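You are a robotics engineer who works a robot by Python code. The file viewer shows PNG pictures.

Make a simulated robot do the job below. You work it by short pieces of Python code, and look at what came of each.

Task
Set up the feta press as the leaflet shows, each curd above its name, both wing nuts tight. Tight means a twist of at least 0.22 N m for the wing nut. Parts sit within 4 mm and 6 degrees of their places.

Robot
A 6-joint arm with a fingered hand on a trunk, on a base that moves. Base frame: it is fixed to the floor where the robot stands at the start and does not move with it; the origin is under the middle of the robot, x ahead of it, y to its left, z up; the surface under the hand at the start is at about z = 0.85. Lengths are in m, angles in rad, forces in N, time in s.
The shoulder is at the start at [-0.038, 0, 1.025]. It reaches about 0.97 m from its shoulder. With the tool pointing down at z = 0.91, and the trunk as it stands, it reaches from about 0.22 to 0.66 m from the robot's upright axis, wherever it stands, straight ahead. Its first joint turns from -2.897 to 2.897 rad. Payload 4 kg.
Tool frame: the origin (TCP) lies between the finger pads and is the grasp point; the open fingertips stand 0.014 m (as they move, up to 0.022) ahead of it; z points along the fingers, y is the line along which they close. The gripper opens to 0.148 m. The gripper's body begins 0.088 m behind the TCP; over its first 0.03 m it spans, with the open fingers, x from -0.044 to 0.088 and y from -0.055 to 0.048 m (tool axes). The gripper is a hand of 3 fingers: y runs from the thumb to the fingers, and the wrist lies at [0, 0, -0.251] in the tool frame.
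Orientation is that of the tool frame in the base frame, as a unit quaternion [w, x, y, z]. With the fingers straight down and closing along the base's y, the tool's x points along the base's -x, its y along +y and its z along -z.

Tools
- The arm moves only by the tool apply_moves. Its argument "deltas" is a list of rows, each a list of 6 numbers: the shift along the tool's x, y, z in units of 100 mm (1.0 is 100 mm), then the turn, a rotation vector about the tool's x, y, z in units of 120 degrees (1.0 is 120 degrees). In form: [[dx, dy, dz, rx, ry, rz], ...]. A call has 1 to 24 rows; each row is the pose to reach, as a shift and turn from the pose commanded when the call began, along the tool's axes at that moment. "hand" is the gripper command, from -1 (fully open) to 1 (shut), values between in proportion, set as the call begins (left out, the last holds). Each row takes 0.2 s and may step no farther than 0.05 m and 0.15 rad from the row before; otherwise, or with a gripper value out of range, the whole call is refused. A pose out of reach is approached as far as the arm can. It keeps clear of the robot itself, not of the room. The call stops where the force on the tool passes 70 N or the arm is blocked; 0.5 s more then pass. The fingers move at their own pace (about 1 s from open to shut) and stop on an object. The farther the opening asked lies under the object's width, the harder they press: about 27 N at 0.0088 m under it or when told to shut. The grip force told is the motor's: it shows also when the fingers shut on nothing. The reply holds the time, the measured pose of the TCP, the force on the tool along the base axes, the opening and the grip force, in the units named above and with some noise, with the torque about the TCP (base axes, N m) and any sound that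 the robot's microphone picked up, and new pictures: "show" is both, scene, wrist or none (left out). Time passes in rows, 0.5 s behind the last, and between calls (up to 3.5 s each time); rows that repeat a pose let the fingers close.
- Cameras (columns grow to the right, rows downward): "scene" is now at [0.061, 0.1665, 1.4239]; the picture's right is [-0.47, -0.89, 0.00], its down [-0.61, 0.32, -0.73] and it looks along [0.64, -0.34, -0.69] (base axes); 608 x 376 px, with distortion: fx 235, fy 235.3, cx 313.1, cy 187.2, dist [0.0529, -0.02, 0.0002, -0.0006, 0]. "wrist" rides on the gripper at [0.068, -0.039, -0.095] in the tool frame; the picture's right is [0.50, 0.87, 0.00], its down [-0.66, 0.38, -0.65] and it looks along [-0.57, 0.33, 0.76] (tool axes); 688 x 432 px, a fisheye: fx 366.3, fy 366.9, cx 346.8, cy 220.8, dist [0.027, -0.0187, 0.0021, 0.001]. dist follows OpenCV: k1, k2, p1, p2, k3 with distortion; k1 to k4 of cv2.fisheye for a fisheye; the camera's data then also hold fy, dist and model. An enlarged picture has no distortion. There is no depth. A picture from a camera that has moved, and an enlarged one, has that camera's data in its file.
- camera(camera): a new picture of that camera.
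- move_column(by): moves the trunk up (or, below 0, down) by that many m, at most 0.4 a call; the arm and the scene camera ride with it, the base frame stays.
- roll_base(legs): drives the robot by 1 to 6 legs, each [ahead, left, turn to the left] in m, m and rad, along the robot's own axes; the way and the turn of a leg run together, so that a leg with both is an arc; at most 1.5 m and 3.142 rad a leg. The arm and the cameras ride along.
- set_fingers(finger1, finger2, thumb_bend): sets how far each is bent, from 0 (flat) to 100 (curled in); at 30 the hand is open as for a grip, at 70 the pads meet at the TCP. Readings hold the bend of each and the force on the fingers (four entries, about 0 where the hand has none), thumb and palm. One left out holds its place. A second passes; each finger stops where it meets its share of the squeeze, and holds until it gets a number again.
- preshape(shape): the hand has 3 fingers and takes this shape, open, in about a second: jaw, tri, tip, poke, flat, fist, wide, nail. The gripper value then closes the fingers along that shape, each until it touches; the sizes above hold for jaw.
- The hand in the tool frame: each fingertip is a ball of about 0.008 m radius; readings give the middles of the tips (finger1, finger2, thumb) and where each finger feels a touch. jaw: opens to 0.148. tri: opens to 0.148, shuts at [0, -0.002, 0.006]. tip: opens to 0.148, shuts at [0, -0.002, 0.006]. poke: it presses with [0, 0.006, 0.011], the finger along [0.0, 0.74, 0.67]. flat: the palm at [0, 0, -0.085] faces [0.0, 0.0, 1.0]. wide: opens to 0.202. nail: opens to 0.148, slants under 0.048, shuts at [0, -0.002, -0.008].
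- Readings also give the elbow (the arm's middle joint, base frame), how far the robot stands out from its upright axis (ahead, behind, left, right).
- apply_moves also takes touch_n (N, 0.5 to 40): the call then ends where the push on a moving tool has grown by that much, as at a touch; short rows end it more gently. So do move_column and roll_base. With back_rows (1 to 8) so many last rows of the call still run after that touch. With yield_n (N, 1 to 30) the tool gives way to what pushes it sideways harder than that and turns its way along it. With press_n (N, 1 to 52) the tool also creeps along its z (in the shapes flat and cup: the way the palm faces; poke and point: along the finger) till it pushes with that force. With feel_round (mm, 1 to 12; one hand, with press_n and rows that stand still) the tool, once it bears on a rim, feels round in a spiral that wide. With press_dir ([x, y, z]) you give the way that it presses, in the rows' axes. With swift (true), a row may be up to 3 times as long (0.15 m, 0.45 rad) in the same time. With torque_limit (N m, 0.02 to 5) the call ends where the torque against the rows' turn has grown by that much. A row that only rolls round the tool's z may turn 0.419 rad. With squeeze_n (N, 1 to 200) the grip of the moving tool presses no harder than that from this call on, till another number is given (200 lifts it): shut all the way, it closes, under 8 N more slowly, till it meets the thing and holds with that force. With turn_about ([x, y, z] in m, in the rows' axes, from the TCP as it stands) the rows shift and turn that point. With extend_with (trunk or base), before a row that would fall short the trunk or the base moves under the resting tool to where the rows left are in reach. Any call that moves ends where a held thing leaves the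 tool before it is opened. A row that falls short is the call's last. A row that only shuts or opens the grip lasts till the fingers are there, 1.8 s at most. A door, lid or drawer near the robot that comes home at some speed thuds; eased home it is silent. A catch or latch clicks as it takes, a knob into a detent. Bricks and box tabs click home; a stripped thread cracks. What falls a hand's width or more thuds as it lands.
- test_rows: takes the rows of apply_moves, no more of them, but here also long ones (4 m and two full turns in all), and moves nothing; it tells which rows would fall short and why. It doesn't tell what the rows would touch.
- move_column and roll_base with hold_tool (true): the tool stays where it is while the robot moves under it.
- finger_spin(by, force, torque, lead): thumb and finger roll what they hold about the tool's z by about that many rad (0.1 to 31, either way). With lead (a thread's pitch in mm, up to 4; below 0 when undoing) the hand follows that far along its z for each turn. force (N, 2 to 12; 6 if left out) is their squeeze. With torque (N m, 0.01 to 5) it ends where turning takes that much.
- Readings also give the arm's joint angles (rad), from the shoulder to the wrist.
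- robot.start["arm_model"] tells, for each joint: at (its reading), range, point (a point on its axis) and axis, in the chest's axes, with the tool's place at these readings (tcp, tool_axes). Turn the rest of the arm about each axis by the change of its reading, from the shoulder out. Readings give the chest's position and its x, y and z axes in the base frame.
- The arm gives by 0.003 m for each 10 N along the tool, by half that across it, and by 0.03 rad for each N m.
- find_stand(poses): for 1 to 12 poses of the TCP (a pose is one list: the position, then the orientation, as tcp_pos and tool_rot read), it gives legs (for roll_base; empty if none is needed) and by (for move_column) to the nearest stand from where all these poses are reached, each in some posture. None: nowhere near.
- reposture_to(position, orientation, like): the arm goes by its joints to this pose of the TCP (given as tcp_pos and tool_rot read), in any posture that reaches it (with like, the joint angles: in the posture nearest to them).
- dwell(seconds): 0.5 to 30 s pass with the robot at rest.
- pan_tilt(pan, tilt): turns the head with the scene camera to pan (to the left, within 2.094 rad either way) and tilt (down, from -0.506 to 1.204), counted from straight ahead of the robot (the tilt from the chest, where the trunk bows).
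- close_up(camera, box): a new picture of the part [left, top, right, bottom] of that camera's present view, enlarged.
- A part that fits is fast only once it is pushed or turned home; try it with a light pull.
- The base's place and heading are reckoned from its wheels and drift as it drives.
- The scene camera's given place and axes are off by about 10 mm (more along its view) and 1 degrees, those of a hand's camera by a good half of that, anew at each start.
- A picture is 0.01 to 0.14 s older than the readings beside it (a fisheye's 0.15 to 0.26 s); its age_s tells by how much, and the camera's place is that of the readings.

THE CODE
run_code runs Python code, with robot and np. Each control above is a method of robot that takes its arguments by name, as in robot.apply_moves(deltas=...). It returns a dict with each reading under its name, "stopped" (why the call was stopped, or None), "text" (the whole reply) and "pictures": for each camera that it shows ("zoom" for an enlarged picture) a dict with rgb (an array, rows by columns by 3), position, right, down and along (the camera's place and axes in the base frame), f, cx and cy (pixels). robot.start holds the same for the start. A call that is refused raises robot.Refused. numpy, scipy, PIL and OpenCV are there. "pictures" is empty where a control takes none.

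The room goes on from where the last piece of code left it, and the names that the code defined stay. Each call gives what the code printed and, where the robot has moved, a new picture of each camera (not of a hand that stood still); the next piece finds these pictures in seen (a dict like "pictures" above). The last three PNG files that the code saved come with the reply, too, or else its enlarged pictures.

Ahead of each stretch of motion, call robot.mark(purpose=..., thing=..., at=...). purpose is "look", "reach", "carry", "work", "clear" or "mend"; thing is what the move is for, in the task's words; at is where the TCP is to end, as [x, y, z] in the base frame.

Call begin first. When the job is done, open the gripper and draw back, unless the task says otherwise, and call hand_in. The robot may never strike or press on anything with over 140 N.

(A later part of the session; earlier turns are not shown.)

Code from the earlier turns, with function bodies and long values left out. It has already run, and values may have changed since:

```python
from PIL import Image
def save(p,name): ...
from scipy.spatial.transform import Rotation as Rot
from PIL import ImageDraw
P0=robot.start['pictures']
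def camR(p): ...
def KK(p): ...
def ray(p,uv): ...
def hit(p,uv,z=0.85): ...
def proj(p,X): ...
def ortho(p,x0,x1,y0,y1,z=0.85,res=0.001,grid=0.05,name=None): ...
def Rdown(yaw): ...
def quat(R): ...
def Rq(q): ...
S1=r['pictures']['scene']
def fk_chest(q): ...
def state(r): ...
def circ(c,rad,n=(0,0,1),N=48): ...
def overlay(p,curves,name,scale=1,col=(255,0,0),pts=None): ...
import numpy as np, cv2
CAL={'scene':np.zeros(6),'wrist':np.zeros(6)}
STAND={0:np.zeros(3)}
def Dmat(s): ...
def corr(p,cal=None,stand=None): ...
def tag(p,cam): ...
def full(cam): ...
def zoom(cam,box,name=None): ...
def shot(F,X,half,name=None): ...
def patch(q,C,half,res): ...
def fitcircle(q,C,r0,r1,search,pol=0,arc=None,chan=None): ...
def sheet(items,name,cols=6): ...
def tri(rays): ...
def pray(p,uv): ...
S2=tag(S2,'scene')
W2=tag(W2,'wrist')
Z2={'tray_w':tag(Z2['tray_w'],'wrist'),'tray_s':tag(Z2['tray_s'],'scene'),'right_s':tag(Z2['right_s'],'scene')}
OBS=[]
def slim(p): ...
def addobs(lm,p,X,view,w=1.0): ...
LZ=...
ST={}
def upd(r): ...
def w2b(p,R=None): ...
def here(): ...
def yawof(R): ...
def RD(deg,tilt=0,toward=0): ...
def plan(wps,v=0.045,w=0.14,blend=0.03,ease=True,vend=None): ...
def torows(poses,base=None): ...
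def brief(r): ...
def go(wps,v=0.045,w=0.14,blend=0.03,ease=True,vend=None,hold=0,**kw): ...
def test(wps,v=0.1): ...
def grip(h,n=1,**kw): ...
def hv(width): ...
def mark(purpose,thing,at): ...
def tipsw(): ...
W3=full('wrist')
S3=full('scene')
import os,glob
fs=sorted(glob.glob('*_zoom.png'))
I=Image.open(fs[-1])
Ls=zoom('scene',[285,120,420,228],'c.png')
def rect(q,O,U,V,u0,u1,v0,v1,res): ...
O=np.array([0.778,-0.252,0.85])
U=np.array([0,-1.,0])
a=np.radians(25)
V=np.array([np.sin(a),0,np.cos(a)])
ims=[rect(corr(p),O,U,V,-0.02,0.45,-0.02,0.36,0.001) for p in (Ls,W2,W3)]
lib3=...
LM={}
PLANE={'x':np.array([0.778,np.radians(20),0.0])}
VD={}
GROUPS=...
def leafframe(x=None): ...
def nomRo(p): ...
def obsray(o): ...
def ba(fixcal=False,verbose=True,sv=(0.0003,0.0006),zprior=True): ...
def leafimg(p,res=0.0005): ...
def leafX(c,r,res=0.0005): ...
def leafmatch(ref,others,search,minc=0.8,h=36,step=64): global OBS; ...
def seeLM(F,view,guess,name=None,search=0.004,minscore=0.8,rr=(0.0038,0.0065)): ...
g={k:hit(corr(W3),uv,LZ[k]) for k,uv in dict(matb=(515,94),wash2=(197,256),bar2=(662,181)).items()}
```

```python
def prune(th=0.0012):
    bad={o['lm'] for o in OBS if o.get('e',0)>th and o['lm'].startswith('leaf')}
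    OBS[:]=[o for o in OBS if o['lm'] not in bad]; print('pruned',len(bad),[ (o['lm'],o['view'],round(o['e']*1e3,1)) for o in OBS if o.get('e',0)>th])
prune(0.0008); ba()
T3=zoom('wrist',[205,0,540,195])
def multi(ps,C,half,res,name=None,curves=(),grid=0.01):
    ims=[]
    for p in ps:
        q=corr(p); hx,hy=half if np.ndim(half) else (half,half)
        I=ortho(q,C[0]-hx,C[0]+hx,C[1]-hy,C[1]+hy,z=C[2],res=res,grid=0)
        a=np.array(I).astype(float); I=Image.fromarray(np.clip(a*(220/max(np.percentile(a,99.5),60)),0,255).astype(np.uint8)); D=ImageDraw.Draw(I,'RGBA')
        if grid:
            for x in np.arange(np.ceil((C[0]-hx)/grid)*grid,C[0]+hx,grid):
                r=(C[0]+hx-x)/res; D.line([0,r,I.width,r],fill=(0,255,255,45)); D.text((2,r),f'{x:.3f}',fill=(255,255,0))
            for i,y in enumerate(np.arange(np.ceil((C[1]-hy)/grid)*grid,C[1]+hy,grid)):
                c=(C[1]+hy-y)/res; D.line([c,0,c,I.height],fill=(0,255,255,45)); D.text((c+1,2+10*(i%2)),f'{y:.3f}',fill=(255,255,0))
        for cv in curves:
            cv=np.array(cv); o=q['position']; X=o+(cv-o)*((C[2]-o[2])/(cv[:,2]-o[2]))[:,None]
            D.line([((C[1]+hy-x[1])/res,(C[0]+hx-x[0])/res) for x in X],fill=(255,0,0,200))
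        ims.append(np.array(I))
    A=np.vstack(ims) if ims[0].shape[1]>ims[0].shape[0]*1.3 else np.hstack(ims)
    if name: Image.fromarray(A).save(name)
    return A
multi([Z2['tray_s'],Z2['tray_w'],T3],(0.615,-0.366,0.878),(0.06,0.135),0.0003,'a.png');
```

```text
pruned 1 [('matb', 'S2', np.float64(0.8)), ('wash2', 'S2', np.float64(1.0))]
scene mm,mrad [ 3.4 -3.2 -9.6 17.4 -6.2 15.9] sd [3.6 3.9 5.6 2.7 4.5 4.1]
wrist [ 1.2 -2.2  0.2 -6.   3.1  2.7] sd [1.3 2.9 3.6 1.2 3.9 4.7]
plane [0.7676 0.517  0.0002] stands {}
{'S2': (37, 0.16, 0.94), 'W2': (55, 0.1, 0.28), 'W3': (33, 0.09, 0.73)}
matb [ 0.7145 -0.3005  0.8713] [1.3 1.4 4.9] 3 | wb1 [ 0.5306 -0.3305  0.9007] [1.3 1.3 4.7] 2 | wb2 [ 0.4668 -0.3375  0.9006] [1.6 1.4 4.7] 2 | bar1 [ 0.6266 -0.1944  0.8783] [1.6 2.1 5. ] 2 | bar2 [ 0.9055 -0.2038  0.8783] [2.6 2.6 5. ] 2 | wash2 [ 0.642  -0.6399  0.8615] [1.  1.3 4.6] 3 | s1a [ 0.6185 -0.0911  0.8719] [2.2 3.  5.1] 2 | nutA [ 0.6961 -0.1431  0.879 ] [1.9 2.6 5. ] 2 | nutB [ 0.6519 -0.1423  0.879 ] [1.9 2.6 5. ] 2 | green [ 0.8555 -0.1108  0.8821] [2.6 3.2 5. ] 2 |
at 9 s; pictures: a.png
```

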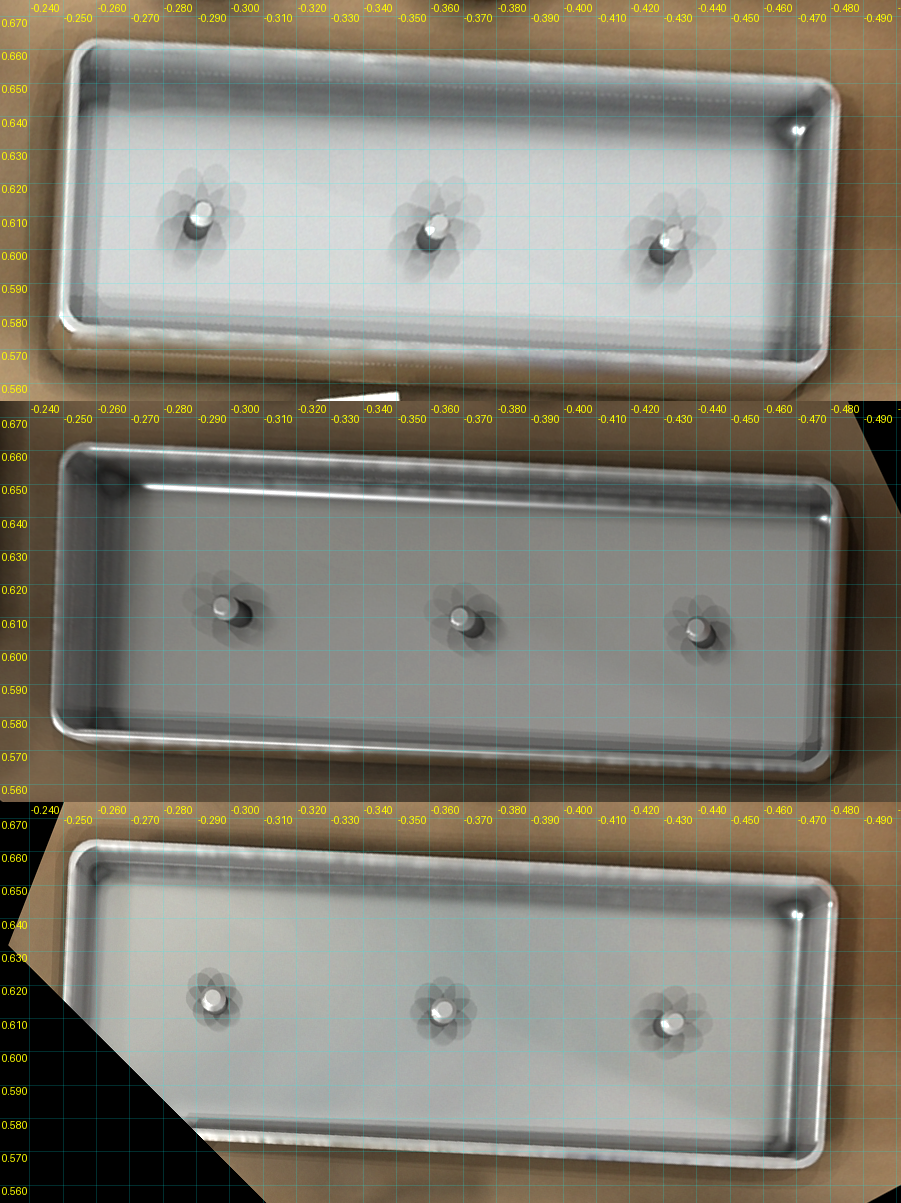

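```python
STAND[1]=np.zeros(3)
def tagS(p,cam,s): p=tag(p,cam); p['stand']=s; return p
W0=tagS(P0['wrist'],'wrist',1); S0=tagS(P0['scene'],'scene',1); S1=tagS(S1,'scene',1)
def guess(k):
    if k in LM: return LM[k]
    o=[o for o in OBS if o['lm']==k][0]; oo,d=obsray(o)
    g=[g for g in GROUPS if k in g and any(j in LM for j in g)]
    z=[LM[j][2] for j in g[0] if j in LM][0] if g else LZ[k]+0.012
    return oo+d*(z-oo[2])/d[2]
def fitin(p,view,keys,w,search=0.006,minscore=0.75):
    items=[]
    for k in keys:
        X=guess(k); uv=proj(corr(p),X)[0]
        if not(5<uv[0]<p['rgb'].shape[1]-5 and 5<uv[1]<p['rgb'].shape[0]-5): continue
        f=fitcircle(corr(p),X,0.0040,0.006,search,pol=1); ok=f['score']>minscore
        items.append((f"{view} {k} r{f['r']*1000:.1f} s{f['score']:.2f} {'' if ok else 'NO'}",f['img']))
        if ok: addobs(k,p,f['X'],view,w)
    return items
it=fitin(W0,'W0',['matb','mata','gear','crank','wb1','wb2','bar1','bar2','s1a','s1b','nutA','nutB','green'],0.6)
sheet(it,'a.png',7)
it=[]
for k,y,x in (('tp1',-0.295,0.615),('tp2',-0.364,0.6115),('tp3',-0.433,0.608)):
    for v,p,dx,dy in (('S2',Z2['tray_s'],-0.004,0.002),('W2',Z2['tray_w'],-0.003,-0.004),('W3',T3,0,0)):
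        f=fitcircle(corr(p),np.array([x+dx,y+dy,0.878]),0.0018,0.003,0.003,pol=-1); it.append((f"{k} {v} r{f['r']*1e3:.1f} s{f['score']:.2f}",f['img']))
sheet(it,'b.png',9)
```

```text
at 9 s; pictures: a.png, b.png
```

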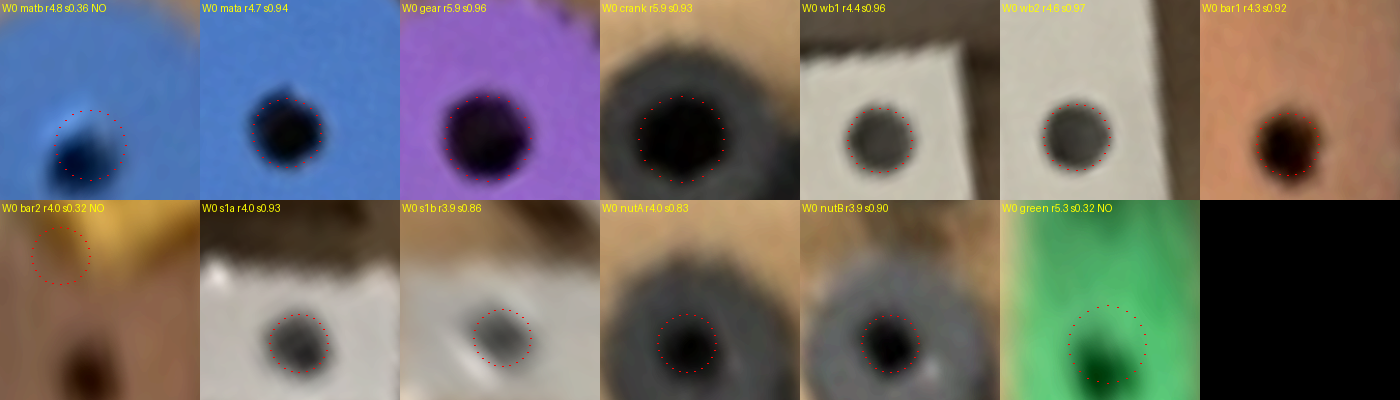

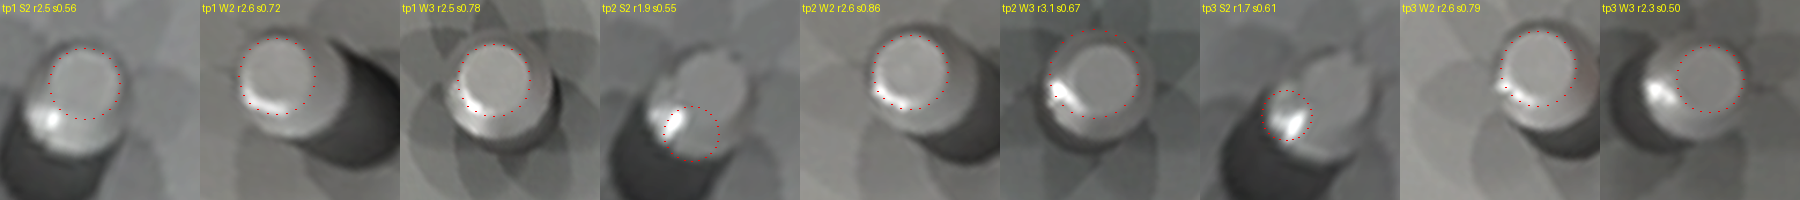

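```python
man={'tp1':[(85,84),(77,76),(94,80)],'tp2':[(110,83),(110,72),(105,78)],'tp3':[(138,87),(138,68),(108,78)]}
for k,y,x in (('tp1',-0.295,0.615),('tp2',-0.364,0.6115),('tp3',-0.433,0.608)):
    for (v,p,dx,dy),(c,r_) in zip((('S2',Z2['tray_s'],-0.004,0.002),('W2',Z2['tray_w'],-0.003,-0.004),('W3',T3,0,0)),man[k]):
        addobs(k,p,np.array([x+dx-(r_-99.5)*0.000069,y+dy-(c-99.5)*0.000069,0.878]),v,0.8)
GROUPS.append(['tp1','tp2','tp3'])
ba()
it=fitin(W0,'W0',['matb','bar2','green'],0.5,0.004); 
ba()
print([(o['lm'],o['view'],round(o['e']*1e3,2)) for o in OBS if o.get('e',0)>0.0005])
multi([Z2['tray_s'],Z2['tray_w'],T3],(0.615,-0.366,LM['tp2'][2]+0.006),(0.06,0.135),0.0003,'a.png');
```

```text
scene mm,mrad [ -0.5  -0.5 -15.2  20.4  -3.8  12.3] sd [3.3 3.7 5.2 2.  4.4 3.6]
wrist [ 1.7 -2.3 -1.7 -5.9  0.9 -1.2] sd [1.2 2.9 3.5 1.1 3.7 4.3]
plane [ 0.77    0.5172 -0.0036] stands {1: array([2.3, 0.7, 0.6])}
{'S2': (44, 0.18, 1.13), 'W0': (10, 0.22, 0.65), 'W2': (58, 0.13, 0.77), 'W3': (36, 0.09, 0.68)}
matb [ 0.7156 -0.2995  0.8684] [1.2 1.4 4.8] 3 | mata [ 0.4225 -0.1697  0.8684] [2.4 2.4 4.8] 2 | gear [ 0.4865 -0.1495  0.8706] [2.4 2.4 5.2] 2 | crank [ 0.5522 -0.1263  0.8739] [2.4 2.5 5.2] 2 | wb1 [ 0.53   -0.3297  0.8978] [1.2 1.2 4.6] 3 | wb2 [ 0.4655 -0.3367  0.8977] [1.5 1.4 4.6] 3 | bar1 [ 0.6267 -0.1924  0.8752] [1.6 2.  4.8] 3 | bar2 [ 0.9082 -0.2013  0.8753] [2.5 2.5 4.8] 2 | wash2 [ 0.642  -0.6417  0.8615] [1.  1.2 4.6] 3 | s1a [ 0.6185 -0.0883  0.8681] [2.2 2.7 4.9] 3 | s1b [0.6255 0.1031 0.8681] [3.2 4.  4.9] 2 | nutA [ 0.6969 -0.1404  0.8757] [1.9 2.4 4.8] 3 | nutB [ 0.6522 -0.1397  0.8757] [1.9 2.3 4.8] 3 | green [ 0.8576 -0.1079  0.8791] [2.5 2.9 4.8] 2 | tp1 [ 0.6169 -0.2925  0.8686] [1.2 1.3 4.7] 3 | tp2 [ 0.6137 -0.3653  0.8686] [0.8 0.9 4.7] 3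 | tp3 [ 0.6104 -0.438   0.8685] [0.6 0.6 4.7] 3 | 
scene mm,mrad [ -1.4  -0.8 -17.   19.4  -3.6  10.5] sd [3.3 3.7 5.1 2.  4.4 3.5]
wrist [ 2.2 -2.7 -2.  -6.2 -0.5 -2.9] sd [1.1 2.9 3.5 1.1 3.6 4.2]
plane [ 0.7711  0.5174 -0.0042] stands {1: array([1.3, 1.4, 1.7])}
{'S2': (44, 0.18, 1.19), 'W0': (13, 0.26, 1.18), 'W2': (58, 0.12, 0.62), 'W3': (36, 0.1, 0.72)}
matb [ 0.716  -0.299   0.8669] [1.2 1.3 4.7] 4 | mata [ 0.4218 -0.1691  0.8669] [2.4 2.4 4.7] 2 | gear [ 0.4861 -0.1488  0.8689] [2.4 2.3 5.2] 2 | crank [ 0.5518 -0.1255  0.8724] [2.4 2.4 5.1] 2 | wb1 [ 0.5298 -0.3297  0.8968] [1.2 1.2 4.6] 3 | wb2 [ 0.4651 -0.3368  0.8967] [1.5 1.4 4.6] 3 | bar1 [ 0.6267 -0.1917  0.8737] [1.6 1.9 4.7] 3 | bar2 [ 0.909  -0.2004  0.8738] [2.4 2.4 4.7] 3 | wash2 [ 0.642  -0.6422  0.8612] [1.  1.2 4.6] 3 | s1a [ 0.6185 -0.0872  0.8664] [2.2 2.7 4.8] 3 | s1b [0.6252 0.1049 0.8664] [3.2 3.9 4.8] 2 | nutA [ 0.6972 -0.1394  0.8741] [1.9 2.3 4.7] 3 | nutB [ 0.6523 -0.1388  0.8741] [1.9 2.3 4.7] 3 | green [ 0.8583 -0.1067  0.8773] [2.5 2.8 4.8] 3 | tp1 [ 0.6168 -0.2922  0.8676] [1.2 1.3 4.7] 3 | tp2 [ 0.6136 -0.3652  0.8676] [0.8 0.9 4.7] 3 | tp3 [ 0.6103 -0.4381  0.8675] [0.6 0.6 4.6] 3 | 
[('matb', 'S2', np.float64(0.59)), ('bar2', 'S2', np.float64(0.52)), ('wash2', 'S2', np.float64(1.19)), ('matb', 'W3', np.float64(0.56)), ('leaf45', 'W3', np.float64(0.72)), ('s1a', 'W0', np.float64(0.51)), ('nutA', 'W0', np.float64(0.8)), ('tp1', 'W2', np.float64(0.62)), ('matb', 'W0', np.float64(1.18)), ('bar2', 'W0', np.float64(0.51)), ('green', 'W0', np.float64(1.03))]
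at 9 s; pictures: a.png
```

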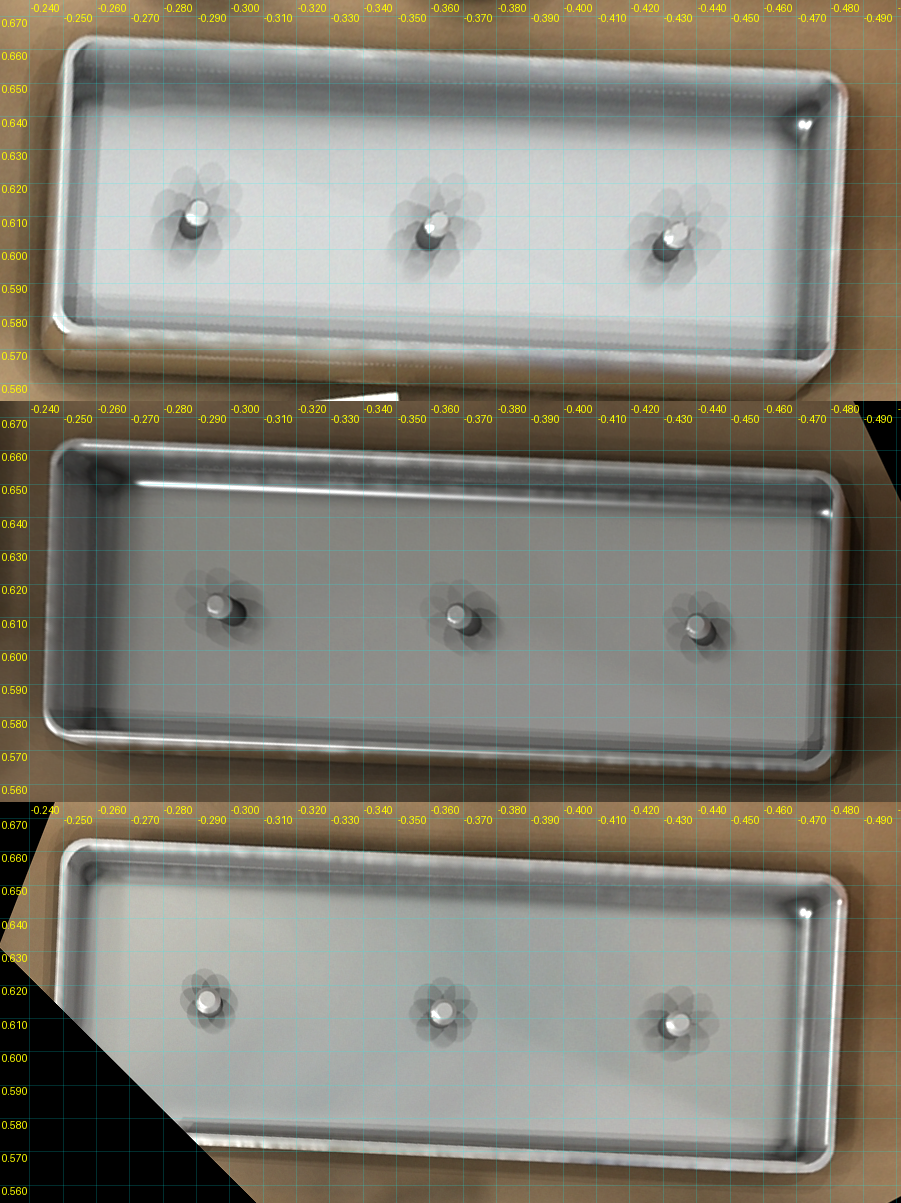

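```python
Rt=RD(-92.55); ct=LM['tp2'].copy(); pt=ct+0.018*Rt[:,1]
r=go([((pt[0],pt[1],0.96),Rt),((pt[0],pt[1],0.91),Rt)],hand=hv(0.142))
print(ST['tips'],tipsw().round(4))
W4=full('wrist'); S4=full('scene')
p=shot(S4,(0.62,-0.365,0.89),0.11,'a.png')
q=corr(p); overlay(q,[circ(X,0.008,X-q['position']) for X in tipsw()],'a.png',2)
q=corr(W4); overlay(q,[circ(X,0.008,X-q['position']) for X in tipsw()],'b.png',2)
```

```text
t10.5 p[ 0.6307 -0.3657  0.9106] yaw-92.8 tilt0.4 F[-0.2, -1.1, 1.1] M[-0.01, 0.01, 0.05] w0.1412 ff0.0 [0.0, 0.1, 0.1, 0.1, 0.1, 0.0] stop=None joints allow a turn about the tool's z of: [2.967, -2.793]
[[ 0.0677  0.039   0.006 ]
 [-0.0676  0.0392  0.0058]
 [-0.0007 -0.0791  0.0055]] [[ 0.6729 -0.3     0.9043]
 [ 0.6666 -0.4351  0.9053]
 [ 0.5517 -0.3626  0.9049]]
at 10 s; pictures: scene, wrist, a.png, b.png
```

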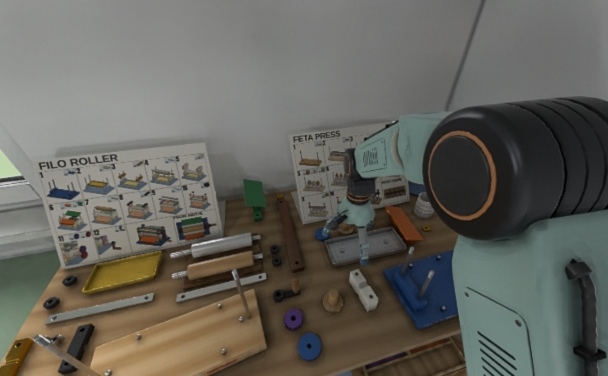

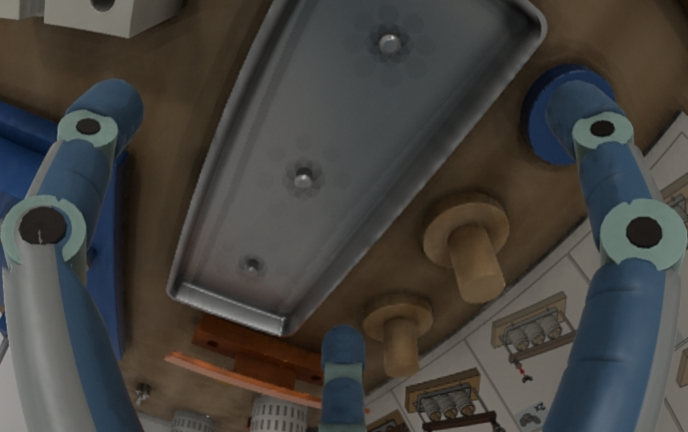

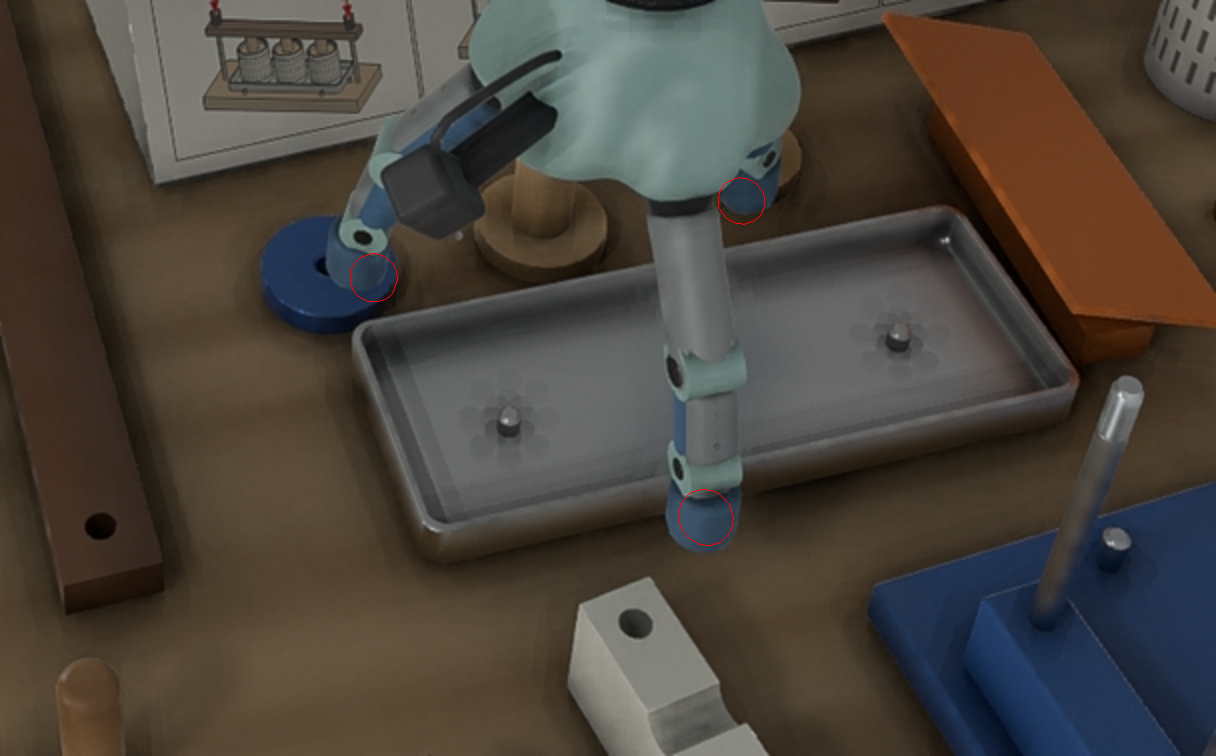

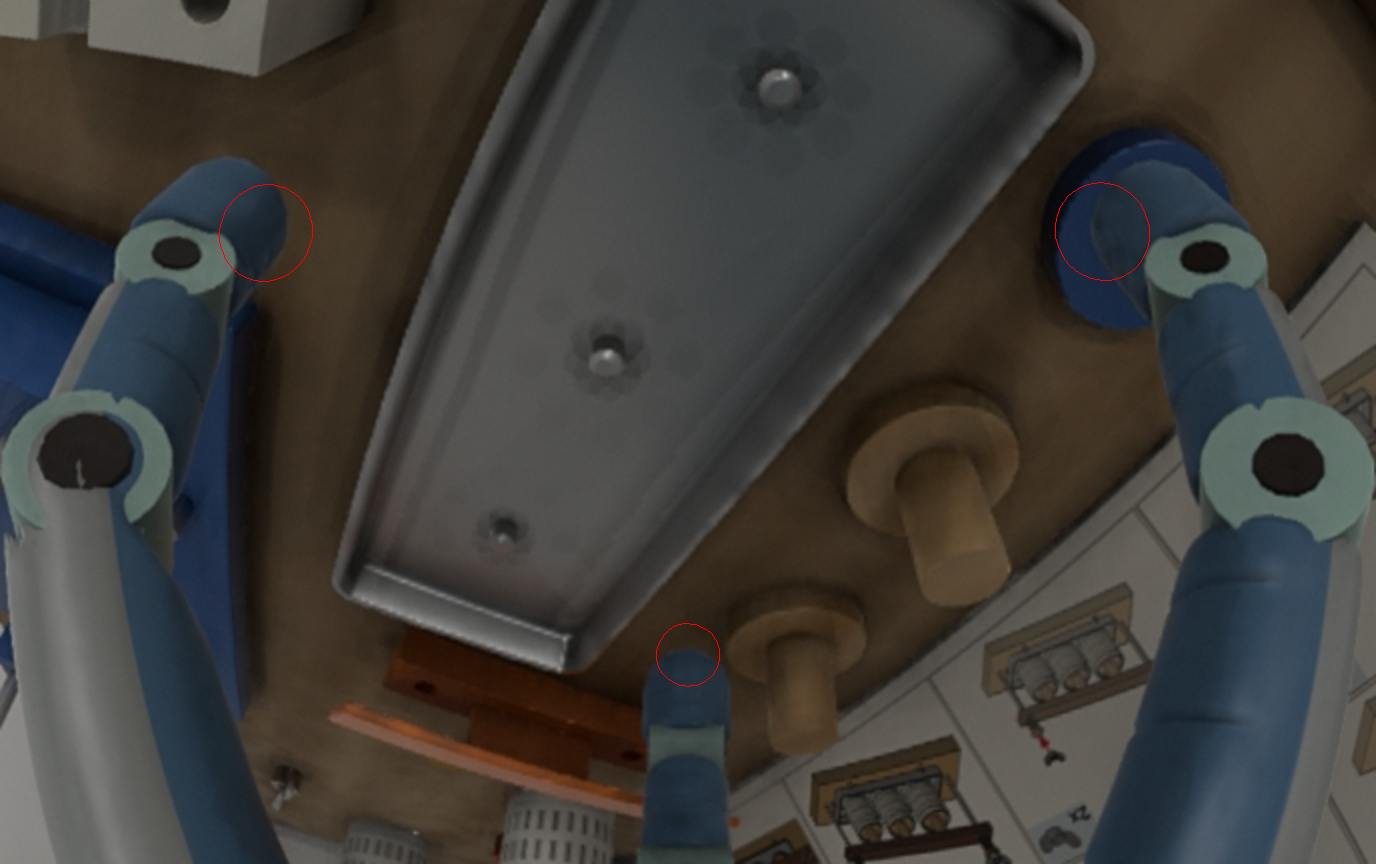

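```python
it=[]; F4={}
for k in ('tp1','tp2','tp3'):
    p=shot(W4,LM[k],0.012); f=fitcircle(corr(p),LM[k],0.0021,0.0027,0.003,pol=-1); F4[k]=(p,f); it.append((f"{k} r{f['r']*1e3:.1f} s{f['score']:.2f} {((f['X']-LM[k])*1e3).round(1)}",f['img']))
sheet(it,'a.png')
L4=zoom('wrist',[370,200,600,432])
Image.fromarray(np.hstack([leafimg(p,0.001) for p in (L4,W2,W3)])).save('b.png')
```

```text
Traceback (most recent call last):
  File "code25", line 4, in <module>
    p=shot(W4,LM[k],0.012); f=fitcircle(corr(p),LM[k],0.0021,0.0027,0.003,pol=-1); F4[k]=(p,f); it.append((f"{k} r{f['r']*1e3:.1f} s{f['score']:.2f} {((f['X']-LM[k])*1e3).round(1)}",f['img']))
                                        ~~~~^^^
TypeError: 'NoneType' object is not subscriptable
at 10 s; pictures: none, as the robot has not moved
```

```python
q=corr(W4); print(q['position'],q['along'],W4['position'],W4['age_s'])
for k in ('tp1','tp2','tp3','wb1'): print(k,LM[k],proj(q,LM[k]))
def rrect(c,yaw,L,Wd,z,n=30):
    a=np.radians(yaw); u=np.array([-np.sin(a),np.cos(a),0]); v=np.array([np.cos(a),np.sin(a),0]); c=np.array([c[0],c[1],z])
    P=[c+u*L/2+v*Wd/2,c-u*L/2+v*Wd/2,c-u*L/2-v*Wd/2,c+u*L/2-v*Wd/2]; 
    return np.vstack([np.linspace(P[i],P[(i+1)%4],n) for i in range(4)])
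overlay(q,[rrect(ct,-2.55,0.236,0.09,0.875)],'a.png',2,pts=[LM[k] for k in ('tp1','tp2','tp3','wb1')])
```

```text
[ 0.59429196 -0.29175629  1.00500432] [ 0.30357713 -0.59013797 -0.74804953] [ 0.5939 -0.2957  1.0053] 0.228
tp1 [ 0.61679532 -0.29216159  0.86760337] [[404.50353949 -17.08034623]]
tp2 [ 0.6136329  -0.36518143  0.86756374] [[308.46988015 136.05103879]]
tp3 [ 0.61033832 -0.43812453  0.8675215 ] [[249.54010487 241.82064793]]
wb1 [ 0.52975592 -0.32968432  0.89682584] [[107.48522883  -1.3506087 ]]
at 10 s; pictures: a.png
```

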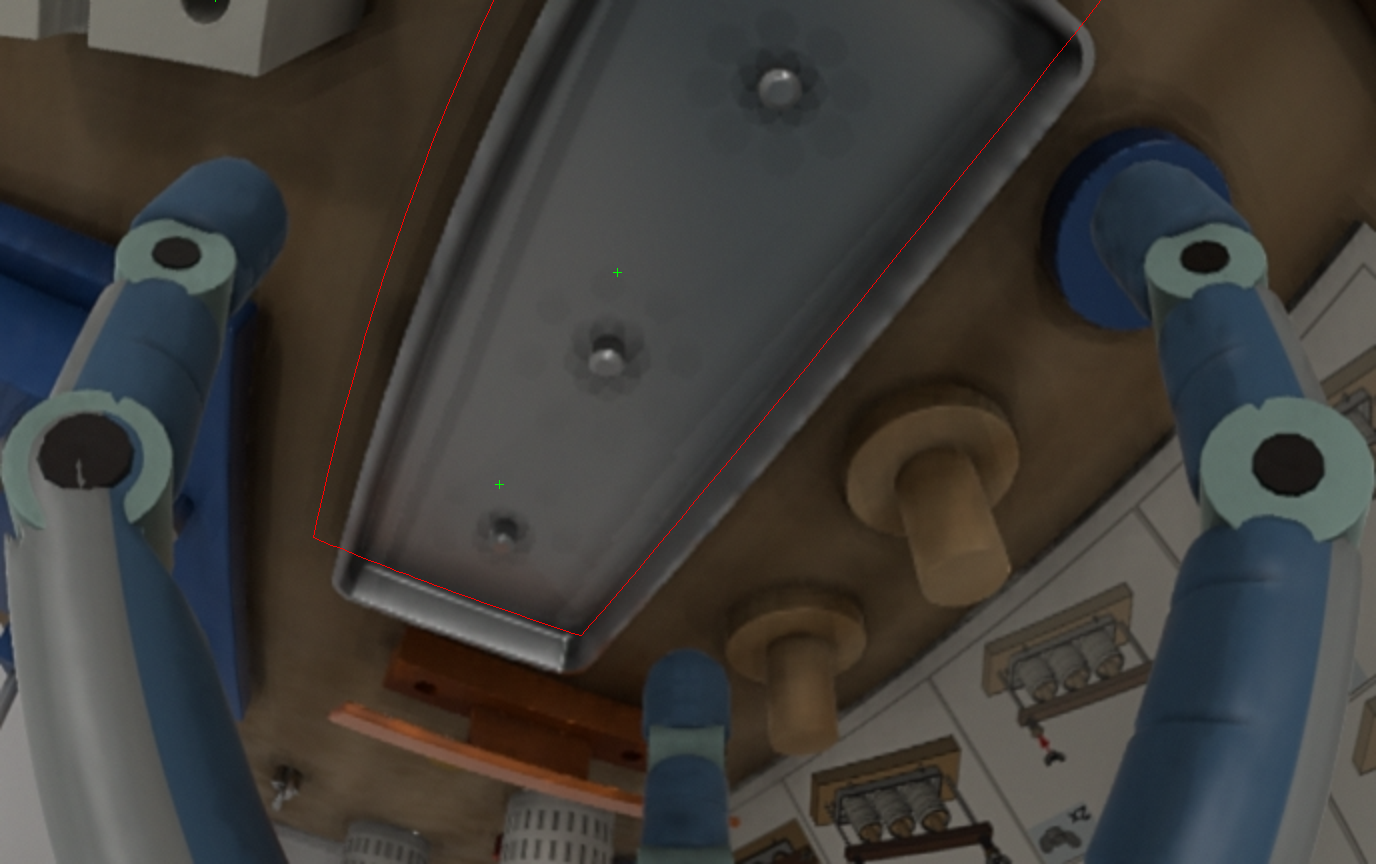

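```python
T4=zoom('wrist',[150,0,560,345]); TS4=shot(S4,(0.62,-0.385,0.87),0.14)
multi([TS4,T4],(0.625,-0.385,0.8676),(0.07,0.15),0.0003,'a.png');
A=multi([S2,S4],(0.62,-0.3,0.87),(0.2,0.42),0.0008,'b.png',grid=0.05)
```

```text
at 10 s; pictures: a.png, b.png
```

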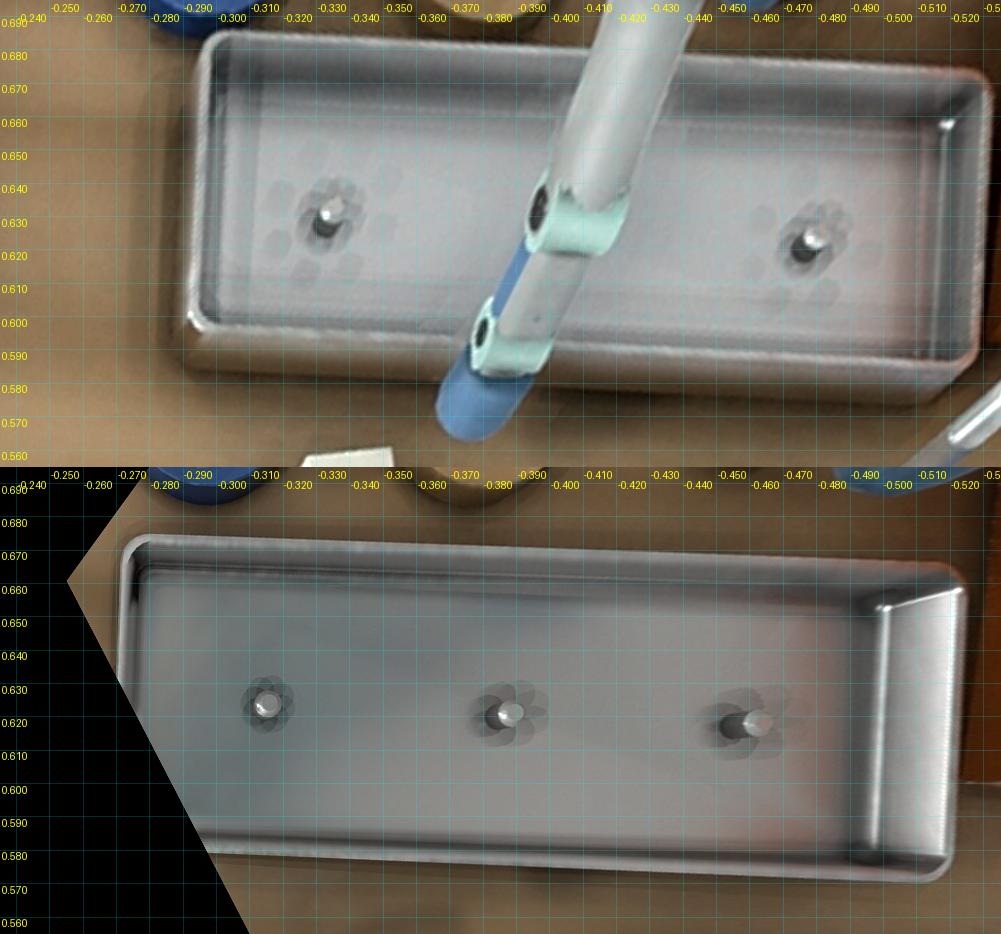

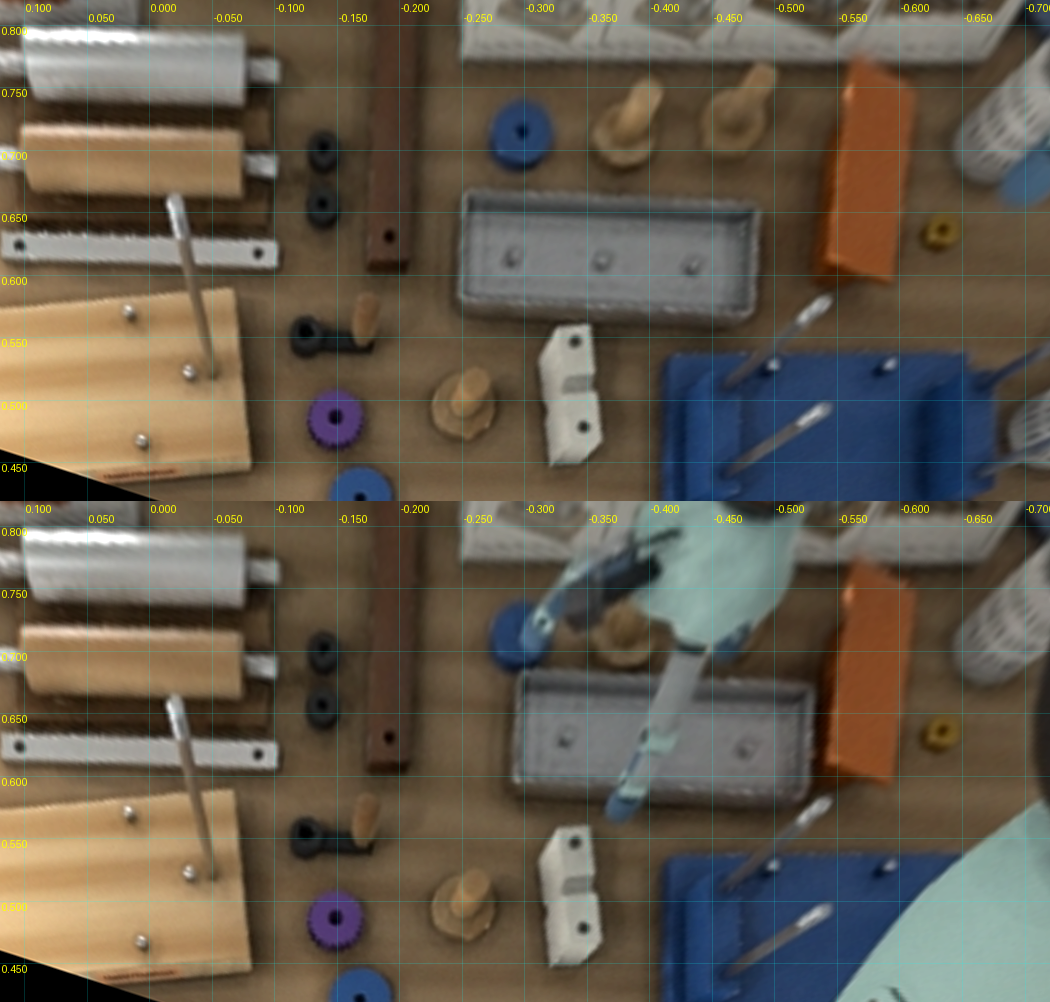

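```python
r=upd(robot.dwell(seconds=1.0)); brief(r)
W4=full('wrist'); S4=full('scene')
T4=zoom('wrist',[150,0,560,345]); TS4=shot(S4,(0.62,-0.405,0.87),0.15)
multi([TS4,T4],(0.635,-0.41,0.8676),(0.075,0.16),0.0003,'a.png');
```

```text
t11.5 p[ 0.6308 -0.3658  0.9105] yaw-92.8 tilt0.4 F[-0.2, 0.0, -0.2] M[-0.04, -0.02, -0.03] w0.1412 ff0.0 [0.1, 0.0, 0.0, 0.0, 0.1, 0.1] stop=None mean force: [0.0, 0.03, -0.03]
at 11 s; pictures: scene, wrist, a.png
```

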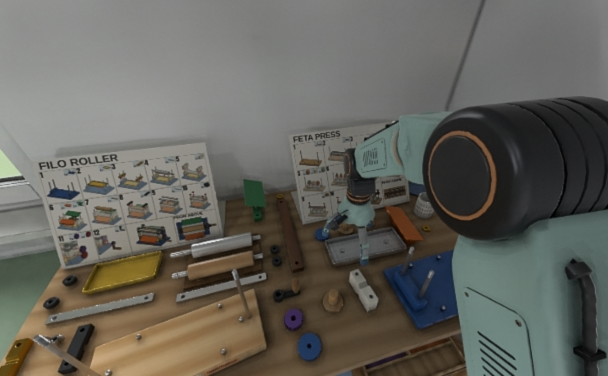

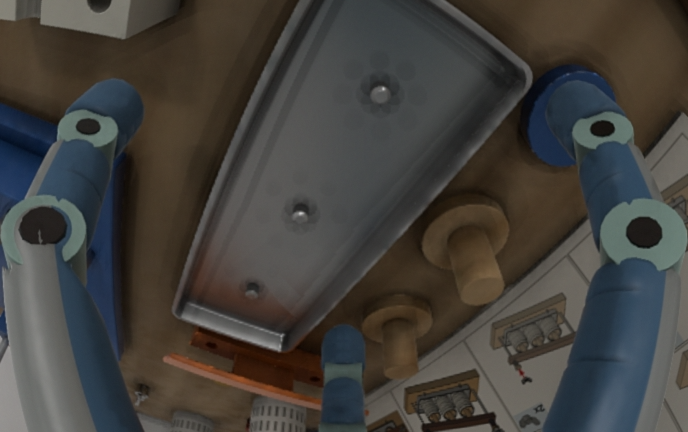

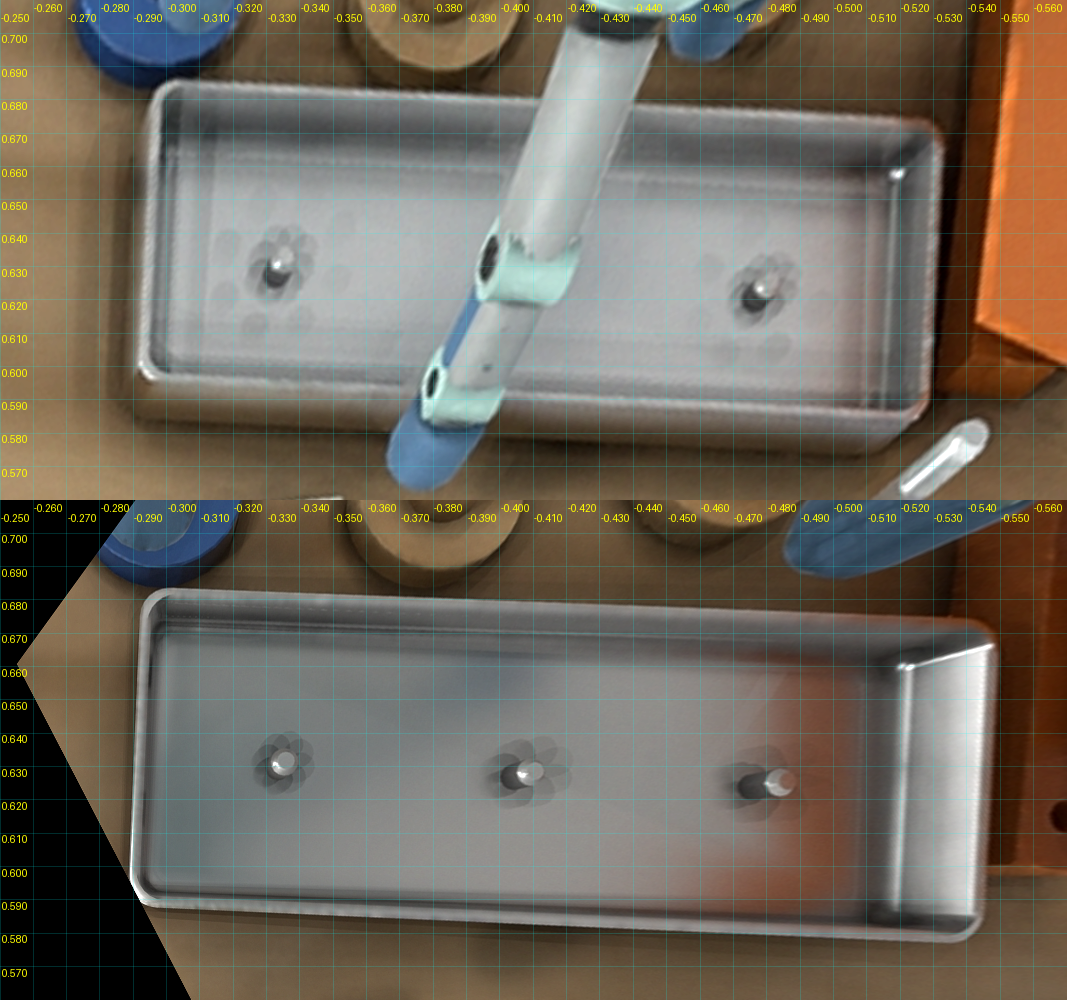

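```python
it=[]; F4={}
for k,X in (('tq1',(0.631,-0.3355)),('tq2',(0.6285,-0.410)),('tq3',(0.6255,-0.484))):
    X=np.r_[X,0.8676]
    for F in (W4,S4):
        if F is S4 and k=='tq2': continue
        XX=X+(np.array([0.001,0,0]) if F is S4 else 0)
        if F is S4 and k=='tq3': XX=np.array([0.6255,-0.4815,0.8676])
        p=shot(F,XX,0.012); f=fitcircle(corr(p),XX,0.0022,0.0026,0.0012,pol=-1); F4[k,F['cam']]=(p,f,XX); it.append((f"{k} r{f['r']*1e3:.1f} s{f['score']:.2f} {((f['X']-XX)*1e3).round(1)}",f['img']))
sheet(it,'a.png')
L4=zoom('wrist',[370,200,600,432])
Image.fromarray(np.hstack([leafimg(p,0.001) for p in (L4,W2,W3)])).save('b.png')
```

```text
at 11 s; pictures: a.png, b.png
```

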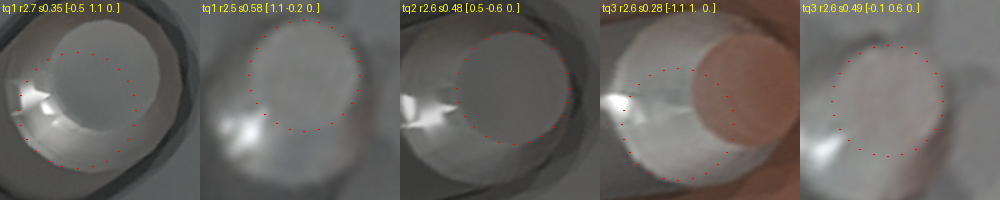

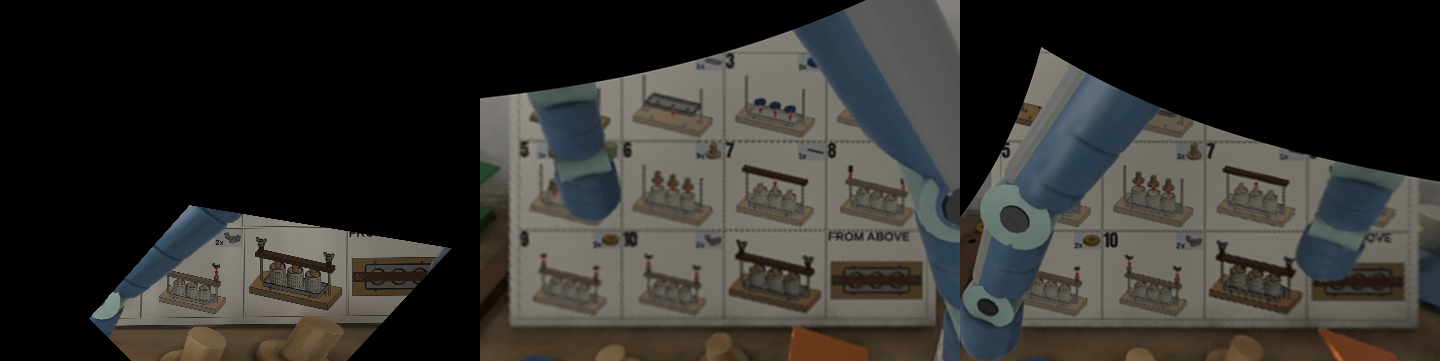

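```python
for (k,cam),(c,r_) in {('tq1','wrist'):(105,75),('tq1','scene'):(104,76),('tq2','wrist'):(113,89),('tq3','wrist'):(147,91),('tq3','scene'):(88,100)}.items():
    p,f,XX=F4[k,cam]; addobs(k,p,XX-np.array([r_-99.5,c-99.5,0])*0.0000458,'W4' if cam=='wrist' else 'S4',0.8)
GROUPS[-1]+=['tq1','tq3']
o=seeLM(S4,'S4',{k:LM[k] for k in ('mata','gear','wb1','wb2','bar1','bar2','s1a','s1b','green','nutA')},None,0.002,0.75)
leafmatch(('W2',W2),[('S2',Ls),('W3',W3),('W4',L4)],16,0.8,h=30,step=50)
ba(); prune(0.0009); ba()
print([(o['lm'],o['view'],round(o['e']*1e3,2)) for o in OBS if o.get('e',0)>0.0005])
print({k:(v*1e3).round(1) for k,v in VD.items()})
```

```text
leaf features 83
scene mm,mrad [-0.4 -1.8 -4.5 16.7 -0.4  9.7] sd [2.9 3.6 3.4 1.7 4.3 3.4]
wrist [ 2.3 -0.9  3.  -0.9 -2.9 -1.7] sd [1.  2.8 3.3 0.9 3.6 4.1]
plane [ 0.7694  0.5169 -0.0064] stands {1: array([ 4.3, -3.1,  1.8])}
{'S2': (66, 0.14, 1.06), 'S4': (12, 0.11, 0.73), 'W0': (13, 0.34, 1.04), 'W2': (95, 0.11, 0.49), 'W3': (61, 0.09, 1.55), 'W4': (24, 0.21, 0.42)}
matb [ 0.7155 -0.3021  0.8679] [1.1 0.7 4.4] 4 | mata [ 0.4265 -0.1737  0.8679] [1.8 1.5 4.4] 3 | gear [ 0.4894 -0.1538  0.8708] [2.  1.3 4.8] 3 | crank [ 0.5542 -0.131   0.8738] [2.2 1.2 4.8] 2 | wb1 [ 0.5322 -0.3319  0.8984] [0.9 0.8 4.3] 4 | wb2 [ 0.4686 -0.3387  0.8983] [0.9 1.1 4.3] 4 | bar1 [ 0.628  -0.1964  0.8746] [1.5 0.8 4.4] 4 | bar2 [ 0.9046 -0.2056  0.8746] [1.8 1.6 4.4] 4 | wash2 [ 0.6425 -0.6402  0.8621] [1.  0.7 4.4] 3 | s1a [ 0.6203 -0.0934  0.8669] [2.  1.1 4.4] 4 | s1b [0.627  0.0956 0.8669] [3.  1.7 4.4] 3 | nutA [ 0.6974 -0.1452  0.8746] [1.8 1.  4.4] 4 | nutB [ 0.6535 -0.1443  0.8746] [1.8 1.  4.4] 3 | green [ 0.8564 -0.1132  0.8769] [2.1 1.5 4.4] 4 | tp1 [ 0.6178 -0.2952  0.8693] [1.  0.6 4.4] 3 | tp2 [ 0.6146 -0.367   0.8693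] [0.7 0.5 4.4] 3 | tp3 [ 0.6112 -0.4388  0.8694] [0.5 0.5 4.4] 3 | tq1 [ 0.6326 -0.3379  0.8695] [0.9 0.5 4.4] 2 | tq3 [ 0.6257 -0.4813  0.8695] [0.5 0.8 4.4] 2 | 
pruned 1 [('wash2', 'S2', np.float64(1.1)), ('nutA', 'W0', np.float64(1.0)), ('matb', 'W0', np.float64(1.0))]
scene mm,mrad [-0.6 -1.9 -4.5 16.5 -0.2  9.6] sd [2.9 3.6 3.4 1.7 4.3 3.4]
wrist [ 2.2 -1.   3.  -0.9 -2.7 -1.7] sd [1.  2.8 3.3 0.9 3.6 4.1]
plane [ 0.7694  0.5174 -0.0065] stands {1: array([ 4.3, -3.1,  1.7])}
{'S2': (65, 0.13, 1.09), 'S4': (12, 0.11, 0.75), 'W0': (13, 0.34, 1.05), 'W2': (94, 0.11, 0.49), 'W3': (60, 0.09, 0.69), 'W4': (24, 0.21, 0.41)}
matb [ 0.7155 -0.3021  0.8678] [1.1 0.7 4.4] 4 | mata [ 0.4264 -0.1737  0.8678] [1.8 1.5 4.4] 3 | gear [ 0.4894 -0.1538  0.8706] [2.  1.3 4.8] 3 | crank [ 0.5542 -0.131   0.8737] [2.2 1.2 4.8] 2 | wb1 [ 0.5322 -0.332   0.8984] [0.9 0.8 4.3] 4 | wb2 [ 0.4686 -0.3387  0.8983] [0.9 1.1 4.3] 4 | bar1 [ 0.628  -0.1963  0.8745] [1.5 0.8 4.4] 4 | bar2 [ 0.9045 -0.2056  0.8746] [1.8 1.6 4.4] 4 | wash2 [ 0.6425 -0.6403  0.8621] [1.  0.7 4.4] 3 | s1a [ 0.6203 -0.0933  0.8669] [2.  1.1 4.4] 4 | s1b [0.6269 0.0956 0.8669] [3.  1.7 4.4] 3 | nutA [ 0.6974 -0.1452  0.8746] [1.8 1.  4.4] 4 | nutB [ 0.6534 -0.1443  0.8746] [1.8 1.  4.4] 3 | green [ 0.8564 -0.1132  0.8768] [2.1 1.5 4.4] 4 | tp1 [ 0.6178 -0.2953  0.8693] [1.  0.6 4.4] 3 | tp2 [ 0.6146 -0.3671  0.8693] [0.7 0.5 4.4] 3 | tp3 [ 0.6112 -0.4388  0.8693] [0.5 0.5 4.4] 3 | tq1 [ 0.6325 -0.3379  0.8694] [0.9 0.5 4.4] 2 | tq3 [ 0.6257 -0.4814  0.8695] [0.5 0.8 4.4] 2 | 
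[('matb', 'S2', np.float64(0.64)), ('wash2', 'S2', np.float64(1.09)), ('matb', 'W3', np.float64(0.69)), ('bar2', 'W3', np.float64(0.68)), ('nutA', 'W0', np.float64(0.98)), ('tp1', 'W3', np.float64(0.54)), ('matb', 'W0', np.float64(1.05)), ('bar2', 'W0', np.float64(0.57)), ('green', 'W0', np.float64(0.87)), ('tq1', 'S4', np.float64(0.75)), ('leaf69', 'W3', np.float64(0.57)), ('leaf81', 'W3', np.float64(0.6))]
{'S2': array([ 0.,  0., -0.,  0., -0.,  0.]), 'W2': array([ 0.1, -0. , -0.5,  0.2,  0.9, -1.6]), 'W3': array([-0.1,  0.4,  0.6, -2. , -0.3,  2.5]), 'W0': array([ 0. , -0. ,  0.1,  0.1, -0.3,  0. ]), 'S4': array([-0.,  0.,  0.,  0., -0., -0.]), 'W4': array([ 0.1, -0.3, -0.2,  1.4, -0. , -1. ])}
at 11 s; pictures: 107_zoom.png, 108_zoom.png, 109_zoom.png
```

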